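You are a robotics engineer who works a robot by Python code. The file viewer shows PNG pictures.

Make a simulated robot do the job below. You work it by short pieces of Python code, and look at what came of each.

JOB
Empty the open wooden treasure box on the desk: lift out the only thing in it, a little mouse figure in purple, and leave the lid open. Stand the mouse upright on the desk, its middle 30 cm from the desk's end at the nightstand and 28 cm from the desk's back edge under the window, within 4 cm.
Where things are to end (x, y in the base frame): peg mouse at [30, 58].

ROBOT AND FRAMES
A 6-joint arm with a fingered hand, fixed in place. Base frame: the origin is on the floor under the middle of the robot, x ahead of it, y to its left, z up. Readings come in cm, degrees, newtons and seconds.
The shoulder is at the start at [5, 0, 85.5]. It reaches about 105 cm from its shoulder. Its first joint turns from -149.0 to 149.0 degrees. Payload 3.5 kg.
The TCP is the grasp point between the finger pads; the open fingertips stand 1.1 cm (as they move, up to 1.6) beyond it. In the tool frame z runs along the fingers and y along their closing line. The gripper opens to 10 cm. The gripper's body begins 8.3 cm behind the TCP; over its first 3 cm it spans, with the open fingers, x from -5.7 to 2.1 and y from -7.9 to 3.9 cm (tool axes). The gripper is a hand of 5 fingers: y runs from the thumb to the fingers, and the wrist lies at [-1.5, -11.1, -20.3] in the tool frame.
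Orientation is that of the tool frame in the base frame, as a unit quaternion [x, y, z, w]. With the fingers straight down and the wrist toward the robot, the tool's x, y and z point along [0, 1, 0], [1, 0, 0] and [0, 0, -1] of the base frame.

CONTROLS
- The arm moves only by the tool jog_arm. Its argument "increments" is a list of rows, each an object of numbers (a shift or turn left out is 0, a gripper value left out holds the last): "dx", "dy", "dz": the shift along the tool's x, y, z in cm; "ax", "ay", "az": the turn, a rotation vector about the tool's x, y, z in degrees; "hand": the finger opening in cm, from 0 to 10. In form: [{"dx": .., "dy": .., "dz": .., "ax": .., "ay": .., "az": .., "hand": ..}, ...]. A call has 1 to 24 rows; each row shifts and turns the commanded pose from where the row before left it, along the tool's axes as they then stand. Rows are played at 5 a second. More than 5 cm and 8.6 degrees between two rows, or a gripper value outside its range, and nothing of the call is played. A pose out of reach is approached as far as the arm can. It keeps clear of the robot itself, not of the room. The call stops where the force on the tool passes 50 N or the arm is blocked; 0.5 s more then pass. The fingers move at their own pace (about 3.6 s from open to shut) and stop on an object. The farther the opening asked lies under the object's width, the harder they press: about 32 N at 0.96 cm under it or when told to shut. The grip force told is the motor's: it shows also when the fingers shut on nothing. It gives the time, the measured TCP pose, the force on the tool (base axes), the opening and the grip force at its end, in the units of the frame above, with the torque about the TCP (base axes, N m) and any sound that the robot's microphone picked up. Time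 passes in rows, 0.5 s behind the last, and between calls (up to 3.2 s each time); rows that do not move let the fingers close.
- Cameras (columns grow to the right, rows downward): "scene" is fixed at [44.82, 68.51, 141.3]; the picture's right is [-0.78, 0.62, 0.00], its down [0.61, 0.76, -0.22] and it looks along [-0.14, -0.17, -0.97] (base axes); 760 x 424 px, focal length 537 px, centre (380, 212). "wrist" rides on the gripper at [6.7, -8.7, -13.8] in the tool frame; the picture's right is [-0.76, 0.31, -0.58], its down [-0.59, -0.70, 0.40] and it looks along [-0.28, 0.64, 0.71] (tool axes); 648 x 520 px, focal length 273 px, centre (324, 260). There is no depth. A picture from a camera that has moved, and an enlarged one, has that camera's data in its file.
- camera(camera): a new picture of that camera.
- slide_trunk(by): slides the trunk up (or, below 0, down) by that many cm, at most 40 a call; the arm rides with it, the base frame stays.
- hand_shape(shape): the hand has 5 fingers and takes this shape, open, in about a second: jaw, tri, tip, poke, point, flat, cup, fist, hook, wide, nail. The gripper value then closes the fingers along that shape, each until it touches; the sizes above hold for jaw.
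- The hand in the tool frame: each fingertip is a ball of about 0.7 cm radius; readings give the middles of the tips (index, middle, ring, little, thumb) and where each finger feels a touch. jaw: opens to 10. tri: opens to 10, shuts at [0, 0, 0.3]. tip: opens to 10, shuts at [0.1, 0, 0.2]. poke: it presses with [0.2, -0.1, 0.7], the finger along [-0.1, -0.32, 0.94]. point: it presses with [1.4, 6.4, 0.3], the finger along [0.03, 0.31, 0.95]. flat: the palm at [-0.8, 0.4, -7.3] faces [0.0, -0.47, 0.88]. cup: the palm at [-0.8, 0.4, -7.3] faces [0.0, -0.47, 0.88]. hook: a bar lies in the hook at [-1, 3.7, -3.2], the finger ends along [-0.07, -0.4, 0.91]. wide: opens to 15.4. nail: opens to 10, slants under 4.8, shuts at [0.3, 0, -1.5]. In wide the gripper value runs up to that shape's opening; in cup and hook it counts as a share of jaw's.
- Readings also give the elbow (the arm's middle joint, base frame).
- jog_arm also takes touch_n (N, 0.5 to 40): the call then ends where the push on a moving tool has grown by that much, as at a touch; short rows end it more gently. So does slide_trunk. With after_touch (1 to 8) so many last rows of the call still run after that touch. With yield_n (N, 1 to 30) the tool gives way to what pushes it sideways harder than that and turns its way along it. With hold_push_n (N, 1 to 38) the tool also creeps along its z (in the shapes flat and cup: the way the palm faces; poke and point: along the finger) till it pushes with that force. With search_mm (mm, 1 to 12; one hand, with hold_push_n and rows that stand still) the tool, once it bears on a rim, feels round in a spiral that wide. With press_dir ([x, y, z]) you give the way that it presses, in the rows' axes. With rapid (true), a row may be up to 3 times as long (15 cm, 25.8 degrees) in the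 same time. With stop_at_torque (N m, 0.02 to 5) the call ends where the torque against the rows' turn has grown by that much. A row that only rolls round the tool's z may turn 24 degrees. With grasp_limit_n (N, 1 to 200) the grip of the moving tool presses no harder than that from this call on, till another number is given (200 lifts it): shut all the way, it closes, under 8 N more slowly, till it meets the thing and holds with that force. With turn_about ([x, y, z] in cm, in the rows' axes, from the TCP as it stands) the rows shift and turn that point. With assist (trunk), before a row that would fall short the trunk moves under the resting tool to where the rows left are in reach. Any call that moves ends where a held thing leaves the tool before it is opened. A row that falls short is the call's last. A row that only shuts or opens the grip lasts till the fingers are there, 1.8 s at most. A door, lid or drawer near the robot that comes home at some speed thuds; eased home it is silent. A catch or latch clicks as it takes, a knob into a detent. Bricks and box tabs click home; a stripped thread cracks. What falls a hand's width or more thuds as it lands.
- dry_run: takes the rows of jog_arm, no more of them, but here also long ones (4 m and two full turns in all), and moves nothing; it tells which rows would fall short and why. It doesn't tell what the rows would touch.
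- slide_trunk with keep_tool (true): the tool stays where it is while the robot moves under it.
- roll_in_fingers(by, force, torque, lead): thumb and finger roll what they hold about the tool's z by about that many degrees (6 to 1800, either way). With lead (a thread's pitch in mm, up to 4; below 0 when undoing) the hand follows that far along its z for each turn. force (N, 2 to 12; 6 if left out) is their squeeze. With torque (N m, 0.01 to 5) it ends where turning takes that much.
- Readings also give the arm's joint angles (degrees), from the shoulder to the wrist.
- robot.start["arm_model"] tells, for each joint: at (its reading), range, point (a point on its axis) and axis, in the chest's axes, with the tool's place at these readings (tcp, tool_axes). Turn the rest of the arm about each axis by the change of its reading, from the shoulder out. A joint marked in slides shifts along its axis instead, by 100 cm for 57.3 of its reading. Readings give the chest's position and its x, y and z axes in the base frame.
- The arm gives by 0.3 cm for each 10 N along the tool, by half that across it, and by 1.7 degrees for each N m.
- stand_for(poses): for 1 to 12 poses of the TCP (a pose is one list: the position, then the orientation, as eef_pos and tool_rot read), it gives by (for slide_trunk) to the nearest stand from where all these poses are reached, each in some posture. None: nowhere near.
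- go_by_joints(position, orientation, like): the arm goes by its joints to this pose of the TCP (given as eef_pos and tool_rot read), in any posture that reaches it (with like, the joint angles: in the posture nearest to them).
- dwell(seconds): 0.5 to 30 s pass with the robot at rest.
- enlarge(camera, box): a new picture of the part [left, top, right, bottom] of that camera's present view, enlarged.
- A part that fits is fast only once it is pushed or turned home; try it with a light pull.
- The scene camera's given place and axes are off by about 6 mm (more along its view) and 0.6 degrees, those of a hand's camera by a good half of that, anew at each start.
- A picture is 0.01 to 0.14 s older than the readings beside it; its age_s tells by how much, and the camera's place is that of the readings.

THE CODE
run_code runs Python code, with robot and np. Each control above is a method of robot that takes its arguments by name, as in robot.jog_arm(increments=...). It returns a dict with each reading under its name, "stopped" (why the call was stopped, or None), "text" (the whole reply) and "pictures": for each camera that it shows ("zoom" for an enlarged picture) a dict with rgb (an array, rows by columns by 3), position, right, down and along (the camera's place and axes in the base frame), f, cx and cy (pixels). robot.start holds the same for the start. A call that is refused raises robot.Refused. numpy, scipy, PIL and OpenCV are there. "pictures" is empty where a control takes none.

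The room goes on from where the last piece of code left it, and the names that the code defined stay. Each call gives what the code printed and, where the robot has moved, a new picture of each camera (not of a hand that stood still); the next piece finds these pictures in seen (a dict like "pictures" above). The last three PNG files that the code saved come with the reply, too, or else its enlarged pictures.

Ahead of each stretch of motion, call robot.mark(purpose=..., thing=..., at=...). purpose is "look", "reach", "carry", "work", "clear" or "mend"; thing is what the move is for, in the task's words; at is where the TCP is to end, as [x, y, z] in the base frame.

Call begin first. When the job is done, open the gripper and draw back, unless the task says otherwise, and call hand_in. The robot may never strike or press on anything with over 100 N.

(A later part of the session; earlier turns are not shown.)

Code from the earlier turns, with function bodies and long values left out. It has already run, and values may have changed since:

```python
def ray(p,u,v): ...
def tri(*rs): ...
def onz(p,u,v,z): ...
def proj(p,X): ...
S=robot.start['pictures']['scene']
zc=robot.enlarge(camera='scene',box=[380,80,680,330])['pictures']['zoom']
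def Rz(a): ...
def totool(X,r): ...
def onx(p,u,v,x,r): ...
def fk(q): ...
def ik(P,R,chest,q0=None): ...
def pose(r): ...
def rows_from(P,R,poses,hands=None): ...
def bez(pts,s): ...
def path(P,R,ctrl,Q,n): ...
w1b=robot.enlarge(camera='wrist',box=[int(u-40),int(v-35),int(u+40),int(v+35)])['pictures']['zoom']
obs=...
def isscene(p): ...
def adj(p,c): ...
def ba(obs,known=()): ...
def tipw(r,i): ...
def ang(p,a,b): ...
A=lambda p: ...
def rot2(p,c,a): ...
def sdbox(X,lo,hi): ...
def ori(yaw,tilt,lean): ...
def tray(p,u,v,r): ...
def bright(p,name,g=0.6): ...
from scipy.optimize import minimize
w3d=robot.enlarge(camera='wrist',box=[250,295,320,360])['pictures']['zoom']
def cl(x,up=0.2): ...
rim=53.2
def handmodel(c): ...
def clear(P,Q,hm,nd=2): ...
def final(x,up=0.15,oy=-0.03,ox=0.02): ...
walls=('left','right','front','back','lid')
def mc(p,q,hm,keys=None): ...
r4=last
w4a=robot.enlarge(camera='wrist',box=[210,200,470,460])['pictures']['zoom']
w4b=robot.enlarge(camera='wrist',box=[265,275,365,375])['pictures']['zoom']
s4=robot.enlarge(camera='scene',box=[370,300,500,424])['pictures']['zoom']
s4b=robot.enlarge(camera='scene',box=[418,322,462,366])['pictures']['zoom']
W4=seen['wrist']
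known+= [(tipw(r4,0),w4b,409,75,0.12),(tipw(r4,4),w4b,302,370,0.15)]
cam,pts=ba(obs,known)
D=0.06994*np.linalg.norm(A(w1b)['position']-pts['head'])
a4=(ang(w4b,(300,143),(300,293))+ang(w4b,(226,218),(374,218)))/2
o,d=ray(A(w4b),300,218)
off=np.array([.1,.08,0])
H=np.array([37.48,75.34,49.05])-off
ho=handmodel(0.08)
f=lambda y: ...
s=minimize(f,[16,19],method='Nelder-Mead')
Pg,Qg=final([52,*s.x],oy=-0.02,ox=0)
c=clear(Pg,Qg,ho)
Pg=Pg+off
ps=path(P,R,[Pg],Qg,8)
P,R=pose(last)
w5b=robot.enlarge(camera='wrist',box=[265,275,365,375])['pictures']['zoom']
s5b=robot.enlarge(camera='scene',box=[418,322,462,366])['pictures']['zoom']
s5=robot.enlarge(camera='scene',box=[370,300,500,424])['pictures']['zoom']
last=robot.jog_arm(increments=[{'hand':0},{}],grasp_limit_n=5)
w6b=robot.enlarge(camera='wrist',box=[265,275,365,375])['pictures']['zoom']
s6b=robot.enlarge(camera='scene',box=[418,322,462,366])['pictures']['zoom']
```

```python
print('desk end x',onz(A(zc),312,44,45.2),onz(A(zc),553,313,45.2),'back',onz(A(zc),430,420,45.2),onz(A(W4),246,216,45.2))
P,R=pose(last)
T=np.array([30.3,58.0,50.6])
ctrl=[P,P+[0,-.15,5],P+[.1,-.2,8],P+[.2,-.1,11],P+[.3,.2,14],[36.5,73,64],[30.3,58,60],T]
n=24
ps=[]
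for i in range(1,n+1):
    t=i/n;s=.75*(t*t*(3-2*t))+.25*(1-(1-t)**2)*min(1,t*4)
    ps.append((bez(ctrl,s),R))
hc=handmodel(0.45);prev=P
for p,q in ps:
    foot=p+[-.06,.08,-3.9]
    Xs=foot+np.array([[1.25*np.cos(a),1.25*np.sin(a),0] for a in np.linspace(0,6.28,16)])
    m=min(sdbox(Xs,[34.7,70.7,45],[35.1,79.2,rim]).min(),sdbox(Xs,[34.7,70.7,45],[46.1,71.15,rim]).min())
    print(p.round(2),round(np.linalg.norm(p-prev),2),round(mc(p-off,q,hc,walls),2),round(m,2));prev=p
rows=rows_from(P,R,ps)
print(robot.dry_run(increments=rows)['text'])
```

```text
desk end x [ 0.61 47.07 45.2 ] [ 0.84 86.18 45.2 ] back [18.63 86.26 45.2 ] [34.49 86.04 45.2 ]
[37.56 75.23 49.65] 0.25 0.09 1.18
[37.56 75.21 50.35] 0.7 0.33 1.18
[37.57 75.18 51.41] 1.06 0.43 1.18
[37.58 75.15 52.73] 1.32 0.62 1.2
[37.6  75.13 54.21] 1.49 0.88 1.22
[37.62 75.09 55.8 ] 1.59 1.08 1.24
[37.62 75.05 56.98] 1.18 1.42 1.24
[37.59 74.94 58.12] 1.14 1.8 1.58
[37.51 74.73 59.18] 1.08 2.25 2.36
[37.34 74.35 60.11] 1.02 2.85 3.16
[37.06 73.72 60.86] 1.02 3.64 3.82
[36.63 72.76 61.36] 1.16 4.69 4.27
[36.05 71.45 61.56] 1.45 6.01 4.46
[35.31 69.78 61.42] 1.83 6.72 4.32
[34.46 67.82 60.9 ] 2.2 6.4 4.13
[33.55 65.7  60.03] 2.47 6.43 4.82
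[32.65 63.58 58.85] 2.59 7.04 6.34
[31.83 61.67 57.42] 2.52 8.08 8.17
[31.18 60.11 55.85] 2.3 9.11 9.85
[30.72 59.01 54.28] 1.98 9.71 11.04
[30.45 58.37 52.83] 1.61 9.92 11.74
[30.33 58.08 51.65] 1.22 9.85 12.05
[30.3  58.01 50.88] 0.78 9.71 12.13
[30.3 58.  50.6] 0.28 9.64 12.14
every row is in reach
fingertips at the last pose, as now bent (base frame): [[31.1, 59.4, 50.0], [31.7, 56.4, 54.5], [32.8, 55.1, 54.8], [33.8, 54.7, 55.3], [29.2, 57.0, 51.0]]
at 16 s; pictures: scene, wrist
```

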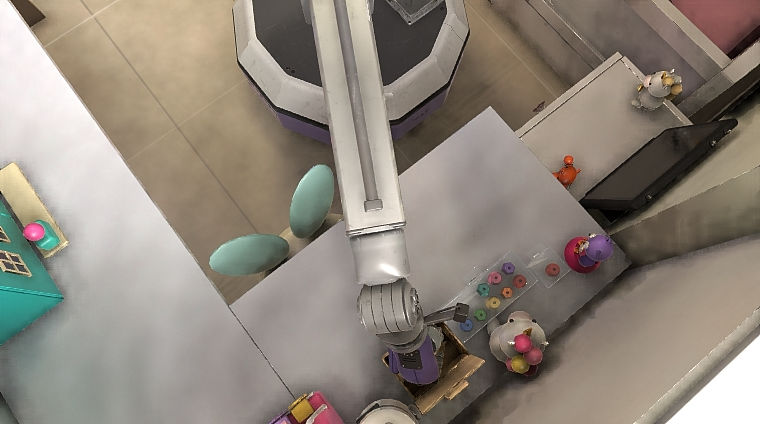

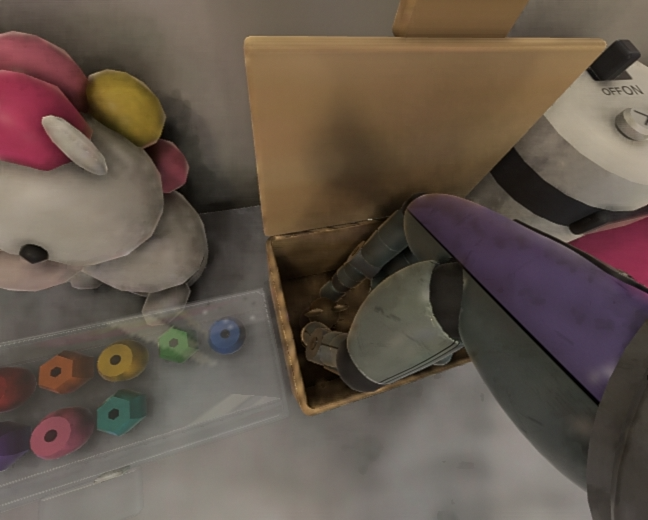

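```python
robot.mark(purpose='carry',thing='peg mouse',at=[30.3,58.0,49.0])
last=robot.jog_arm(increments=rows);print(last['text'])
r7=last
w7b=robot.enlarge(camera='wrist',box=[265,275,365,375])['pictures']['zoom']
u,v=proj(A(S),[30.3,58,49])
s7b=robot.enlarge(camera='scene',box=[int(u-25),int(v-25),int(u+25),int(v+25)])['pictures']['zoom']
s7=robot.enlarge(camera='scene',box=[370,300,500,424])['pictures']['zoom']
bright(w7b,'a.png');bright(s7b,'b.png');bright(s7,'c.png',1)
```

```text
t: 21.5
eef_pos: [30.14, 58.24, 50.81]
tool_rot: [0.338, 0.913, -0.078, -0.216]
force: [-0.2, -0.9, -0.9]
wrist_torque: [0.02, -0.02, 0.01]
opening: 1.89
finger_force: 5.2
shape: tip
fingertips: [[0.12, 1.57, 0.33], [-0.72, -1.54, -4.72], [-2.31, -1.92, -5.29], [-3.24, -1.79, -6.09], [0.04, -1.43, 0.24]]
touch: [[-0.02, 1.22, 0.32], -, -, -, [-0.08, -0.75, 0.27]]
joint angles: [-59.4, 76.3, 0.0, 5.7, 17.2, -53.6, 9.2]
elbow: [28.73, 40.07, 74.22]
joints allow a turn about the tool's z of: [120.0, -80.0]
trunk travel left (down, up): [-35.0, 36.0]
chest position: [0.03, 0.18, 85.6]
chest axes: [[1.0, 0.0, -0.0003], [0.0, 1.0, -0.0027], [0.0003, 0.0027, 1.0]]
at 22 s; pictures: scene, wrist, a.png, b.png, c.png
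```

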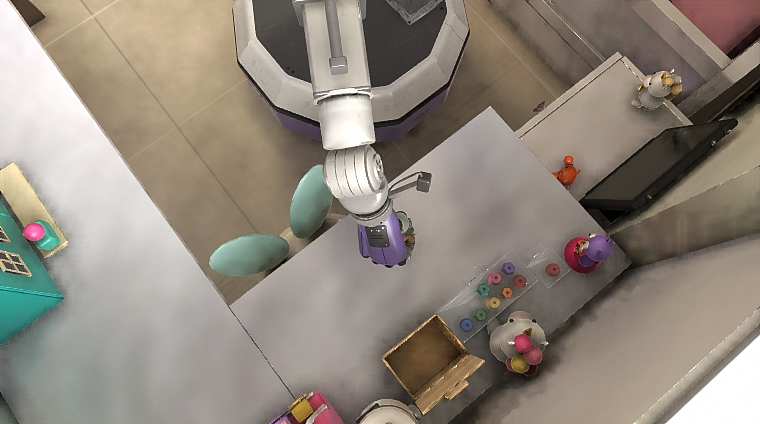

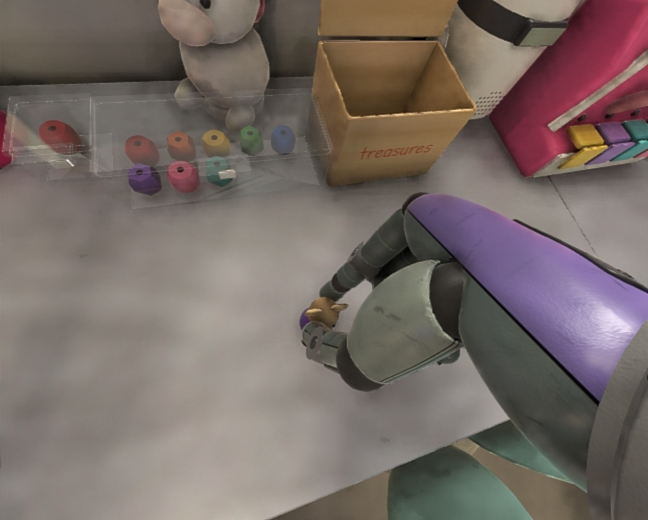

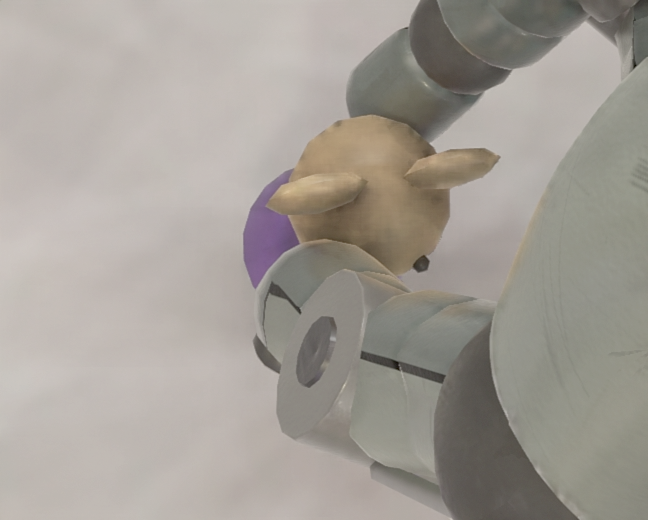

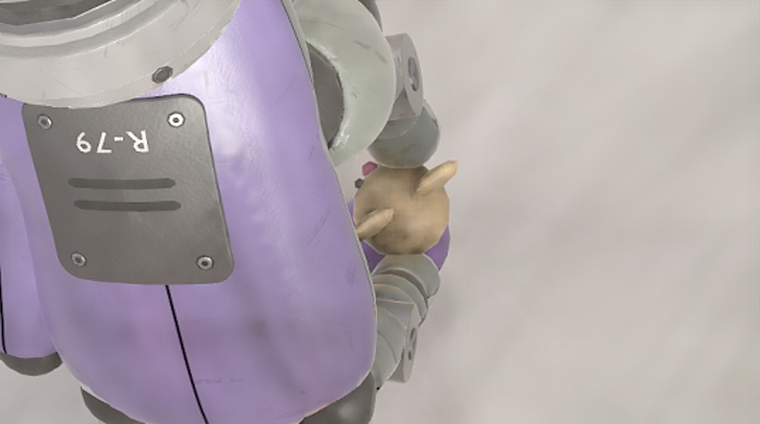

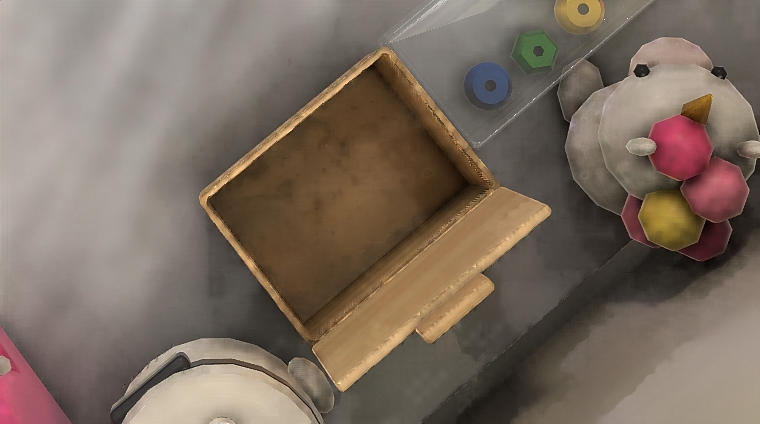

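```python
P,R=pose(last)
dz=np.cumsum([.2,.35,.35,.3,.2,.15,.12,.1,.1,.1,.08,.08])
robot.mark(purpose='carry',thing='peg mouse',at=[30.15,58.2,49.0])
last=robot.jog_arm(increments=rows_from(P,R,[(P-[0,0,d],R) for d in dz])+[{},{}],touch_n=1.5);print(last['text'])
w8b=robot.enlarge(camera='wrist',box=[265,275,365,375])['pictures']['zoom']
s8b=robot.enlarge(camera='scene',box=[int(u-25),int(v-25),int(u+25),int(v+25)])['pictures']['zoom']
```

```text
t: 24.0
eef_pos: [30.24, 58.04, 48.97]
tool_rot: [0.337, 0.913, -0.079, -0.214]
force: [-0.3, 0.0, 0.2]
wrist_torque: [0.03, -0.01, -0.02]
opening: 1.89
finger_force: 4.7
shape: tip
fingertips: [[0.12, 1.57, 0.33], [-0.72, -1.54, -4.72], [-2.31, -1.92, -5.29], [-3.24, -1.79, -6.09], [0.04, -1.43, 0.24]]
touch: [[0.03, 1.12, 0.29], -, -, -, [-0.04, -0.82, 0.33]]
joint angles: [-59.3, 74.7, 0.0, 6.0, 17.6, -52.1, 8.5]
elbow: [28.82, 40.08, 72.77]
joints allow a turn about the tool's z of: [120.0, -140.0]
trunk travel left (down, up): [-35.0, 36.0]
chest position: [0.03, 0.18, 85.6]
chest axes: [[1.0, 0.0, -0.0002], [0.0, 1.0, -0.0027], [0.0002, 0.0027, 1.0]]
stopped in row 10: the force on the tool changed by as much as was asked; the commanded pose now lies on the row's line, as far along as the tool got
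at 24 s; pictures: scene, wrist, 081_zoom.png, 082_zoom.png
```

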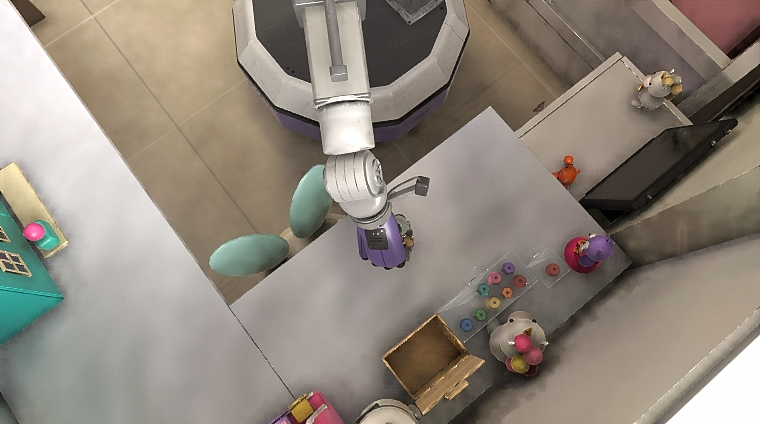

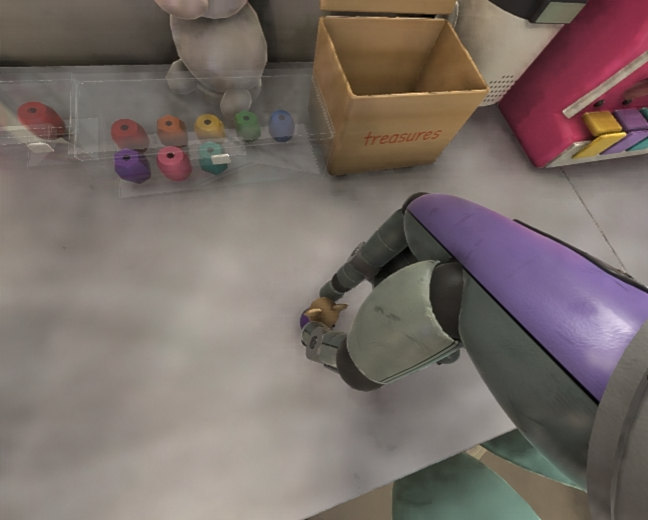

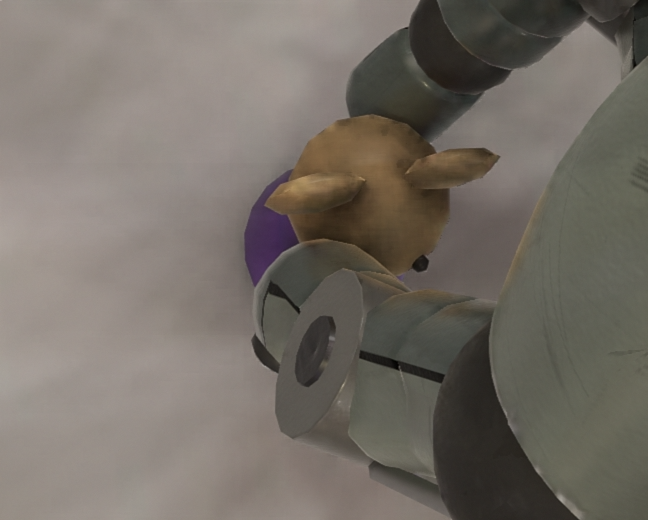

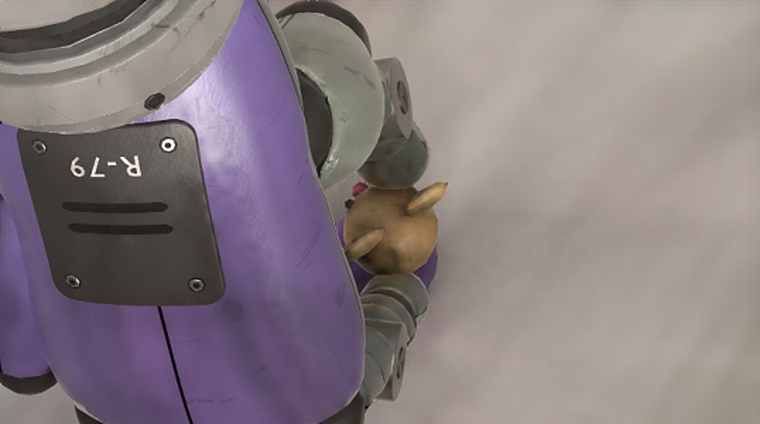

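```python
P,R=pose(last)
E=P+[1.5,-1.0,13]
robot.mark(purpose='clear',thing='peg mouse',at=[float(x) for x in E])
ps=path(P,R,[P+[0,0,6],E],R,10)
last=robot.jog_arm(increments=[{'hand':4.5}]+rows_from(P,R,ps,[5,6,7,8,8,8,8,8,8,8]));print(last['text'])
W9=robot.camera(camera='wrist')['pictures']['wrist']
uw,vw=proj(A(W9),[30.2,58.1,47.5])
w9=robot.enlarge(camera='wrist',box=[int(uw-40),int(vw-35),int(uw+40),int(vw+35)])['pictures']['zoom']
s9=robot.enlarge(camera='scene',box=[int(u-25),int(v-25),int(u+25),int(v+25)])['pictures']['zoom']
s9c=robot.enlarge(camera='scene',box=[370,300,500,424])['pictures']['zoom']
for p in (w9,s9): print('expected head',proj(A(p),[30.18,58.12,48.65]).round(),'foot',proj(A(p),[30.18,58.12,45.2]).round())
```

```text
t: 27.8
eef_pos: [31.73, 57.0, 61.86]
tool_rot: [0.339, 0.913, -0.078, -0.214]
force: [-0.6, -0.8, -0.5]
wrist_torque: [-0.03, 0.02, -0.01]
opening: 7.98
finger_force: 0.2
shape: tip
fingertips: [[0.05, 4.77, 0.17], [-0.92, -1.17, -3.2], [-2.37, -1.78, -4.13], [-3.15, -1.59, -4.88], [0.03, -4.75, 0.31]]
joint angles: [-57.4, 87.3, 0.0, 4.7, 16.1, -64.8, 10.7]
elbow: [29.67, 39.01, 83.49]
joints allow a turn about the tool's z of: [100.0, -70.0]
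trunk travel left (down, up): [-35.0, 36.0]
chest position: [0.03, 0.18, 85.6]
chest axes: [[1.0, 0.0, -0.0003], [0.0, 1.0, -0.0027], [0.0003, 0.0027, 1.0]]
expected head [328. 249.] foot [320. 277.]
expected head [389. 223.] foot [381. 252.]
at 28 s; pictures: scene, wrist, 086_zoom.png, 087_zoom.png, 088_zoom.png
```

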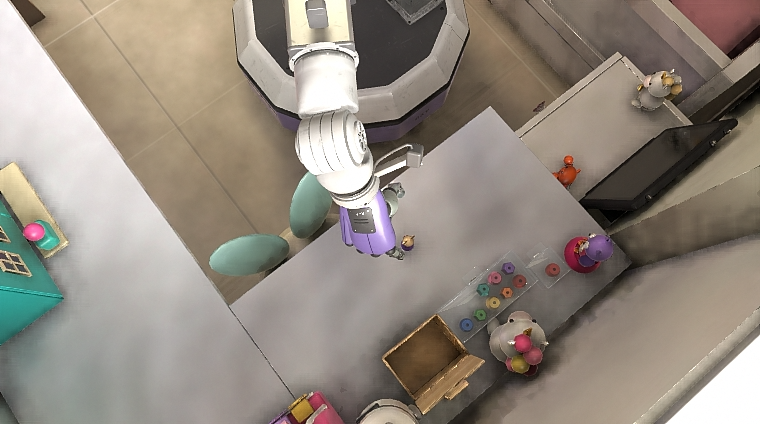

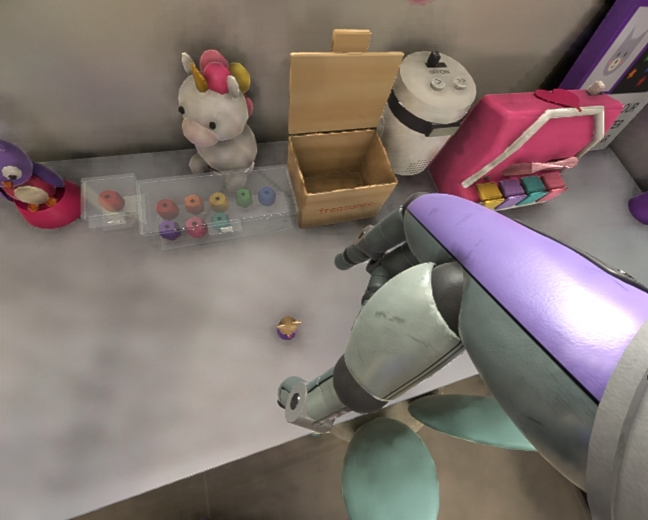

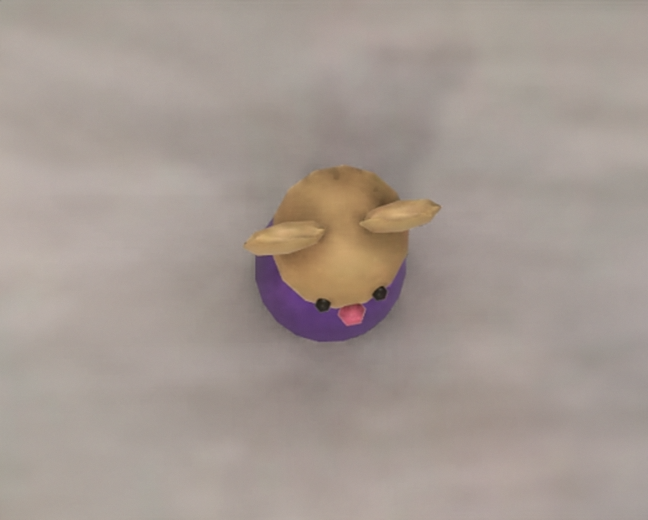

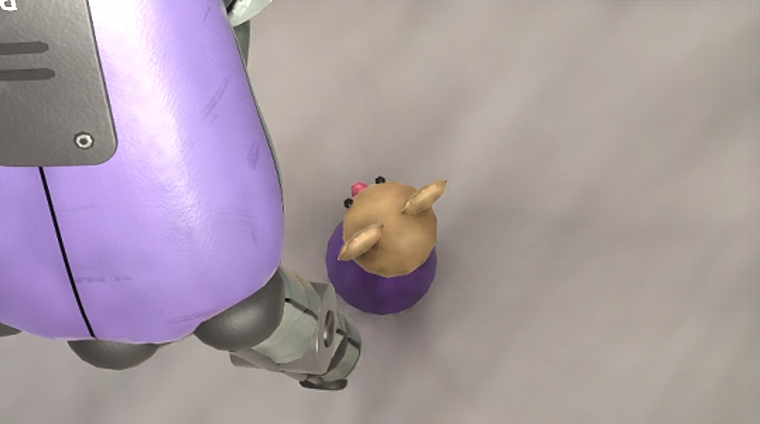

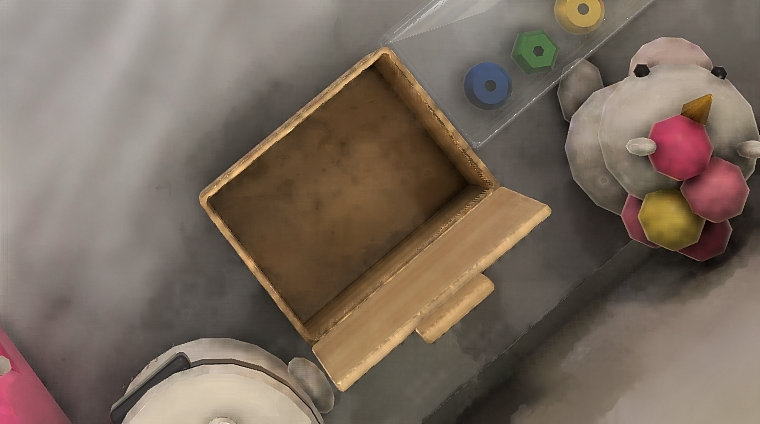

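```python
last=robot.dwell(seconds=1.0)
s10=robot.enlarge(camera='scene',box=[int(u-25),int(v-25),int(u+25),int(v+25)])['pictures']['zoom']
a=onz(A(s9),382,259,45.2);b=onz(A(w9),331,266,45.2);print(a,b)
print('from end',a[0]-0.68,'from back',86.25-a[1])
```

```text
[30.25 58.26 45.2 ] [30.38 58.24 45.2 ]
from end 29.57 from back 27.990000000000002
at 29 s; pictures: scene, wrist, 091_zoom.png
```

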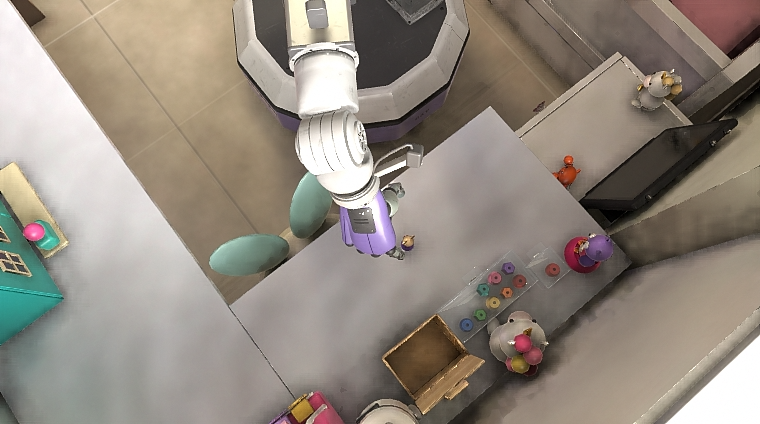

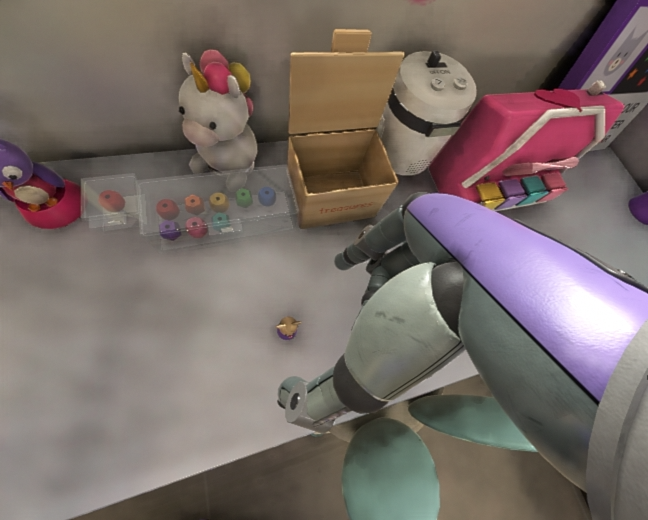

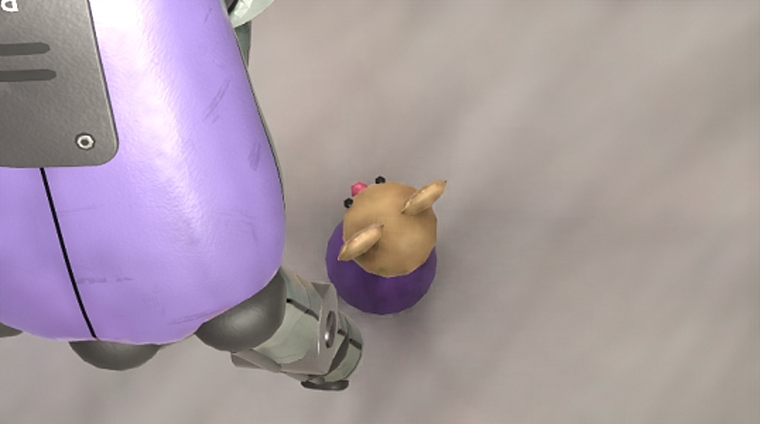

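Request:
hand_in()

```text
Handed in.
```

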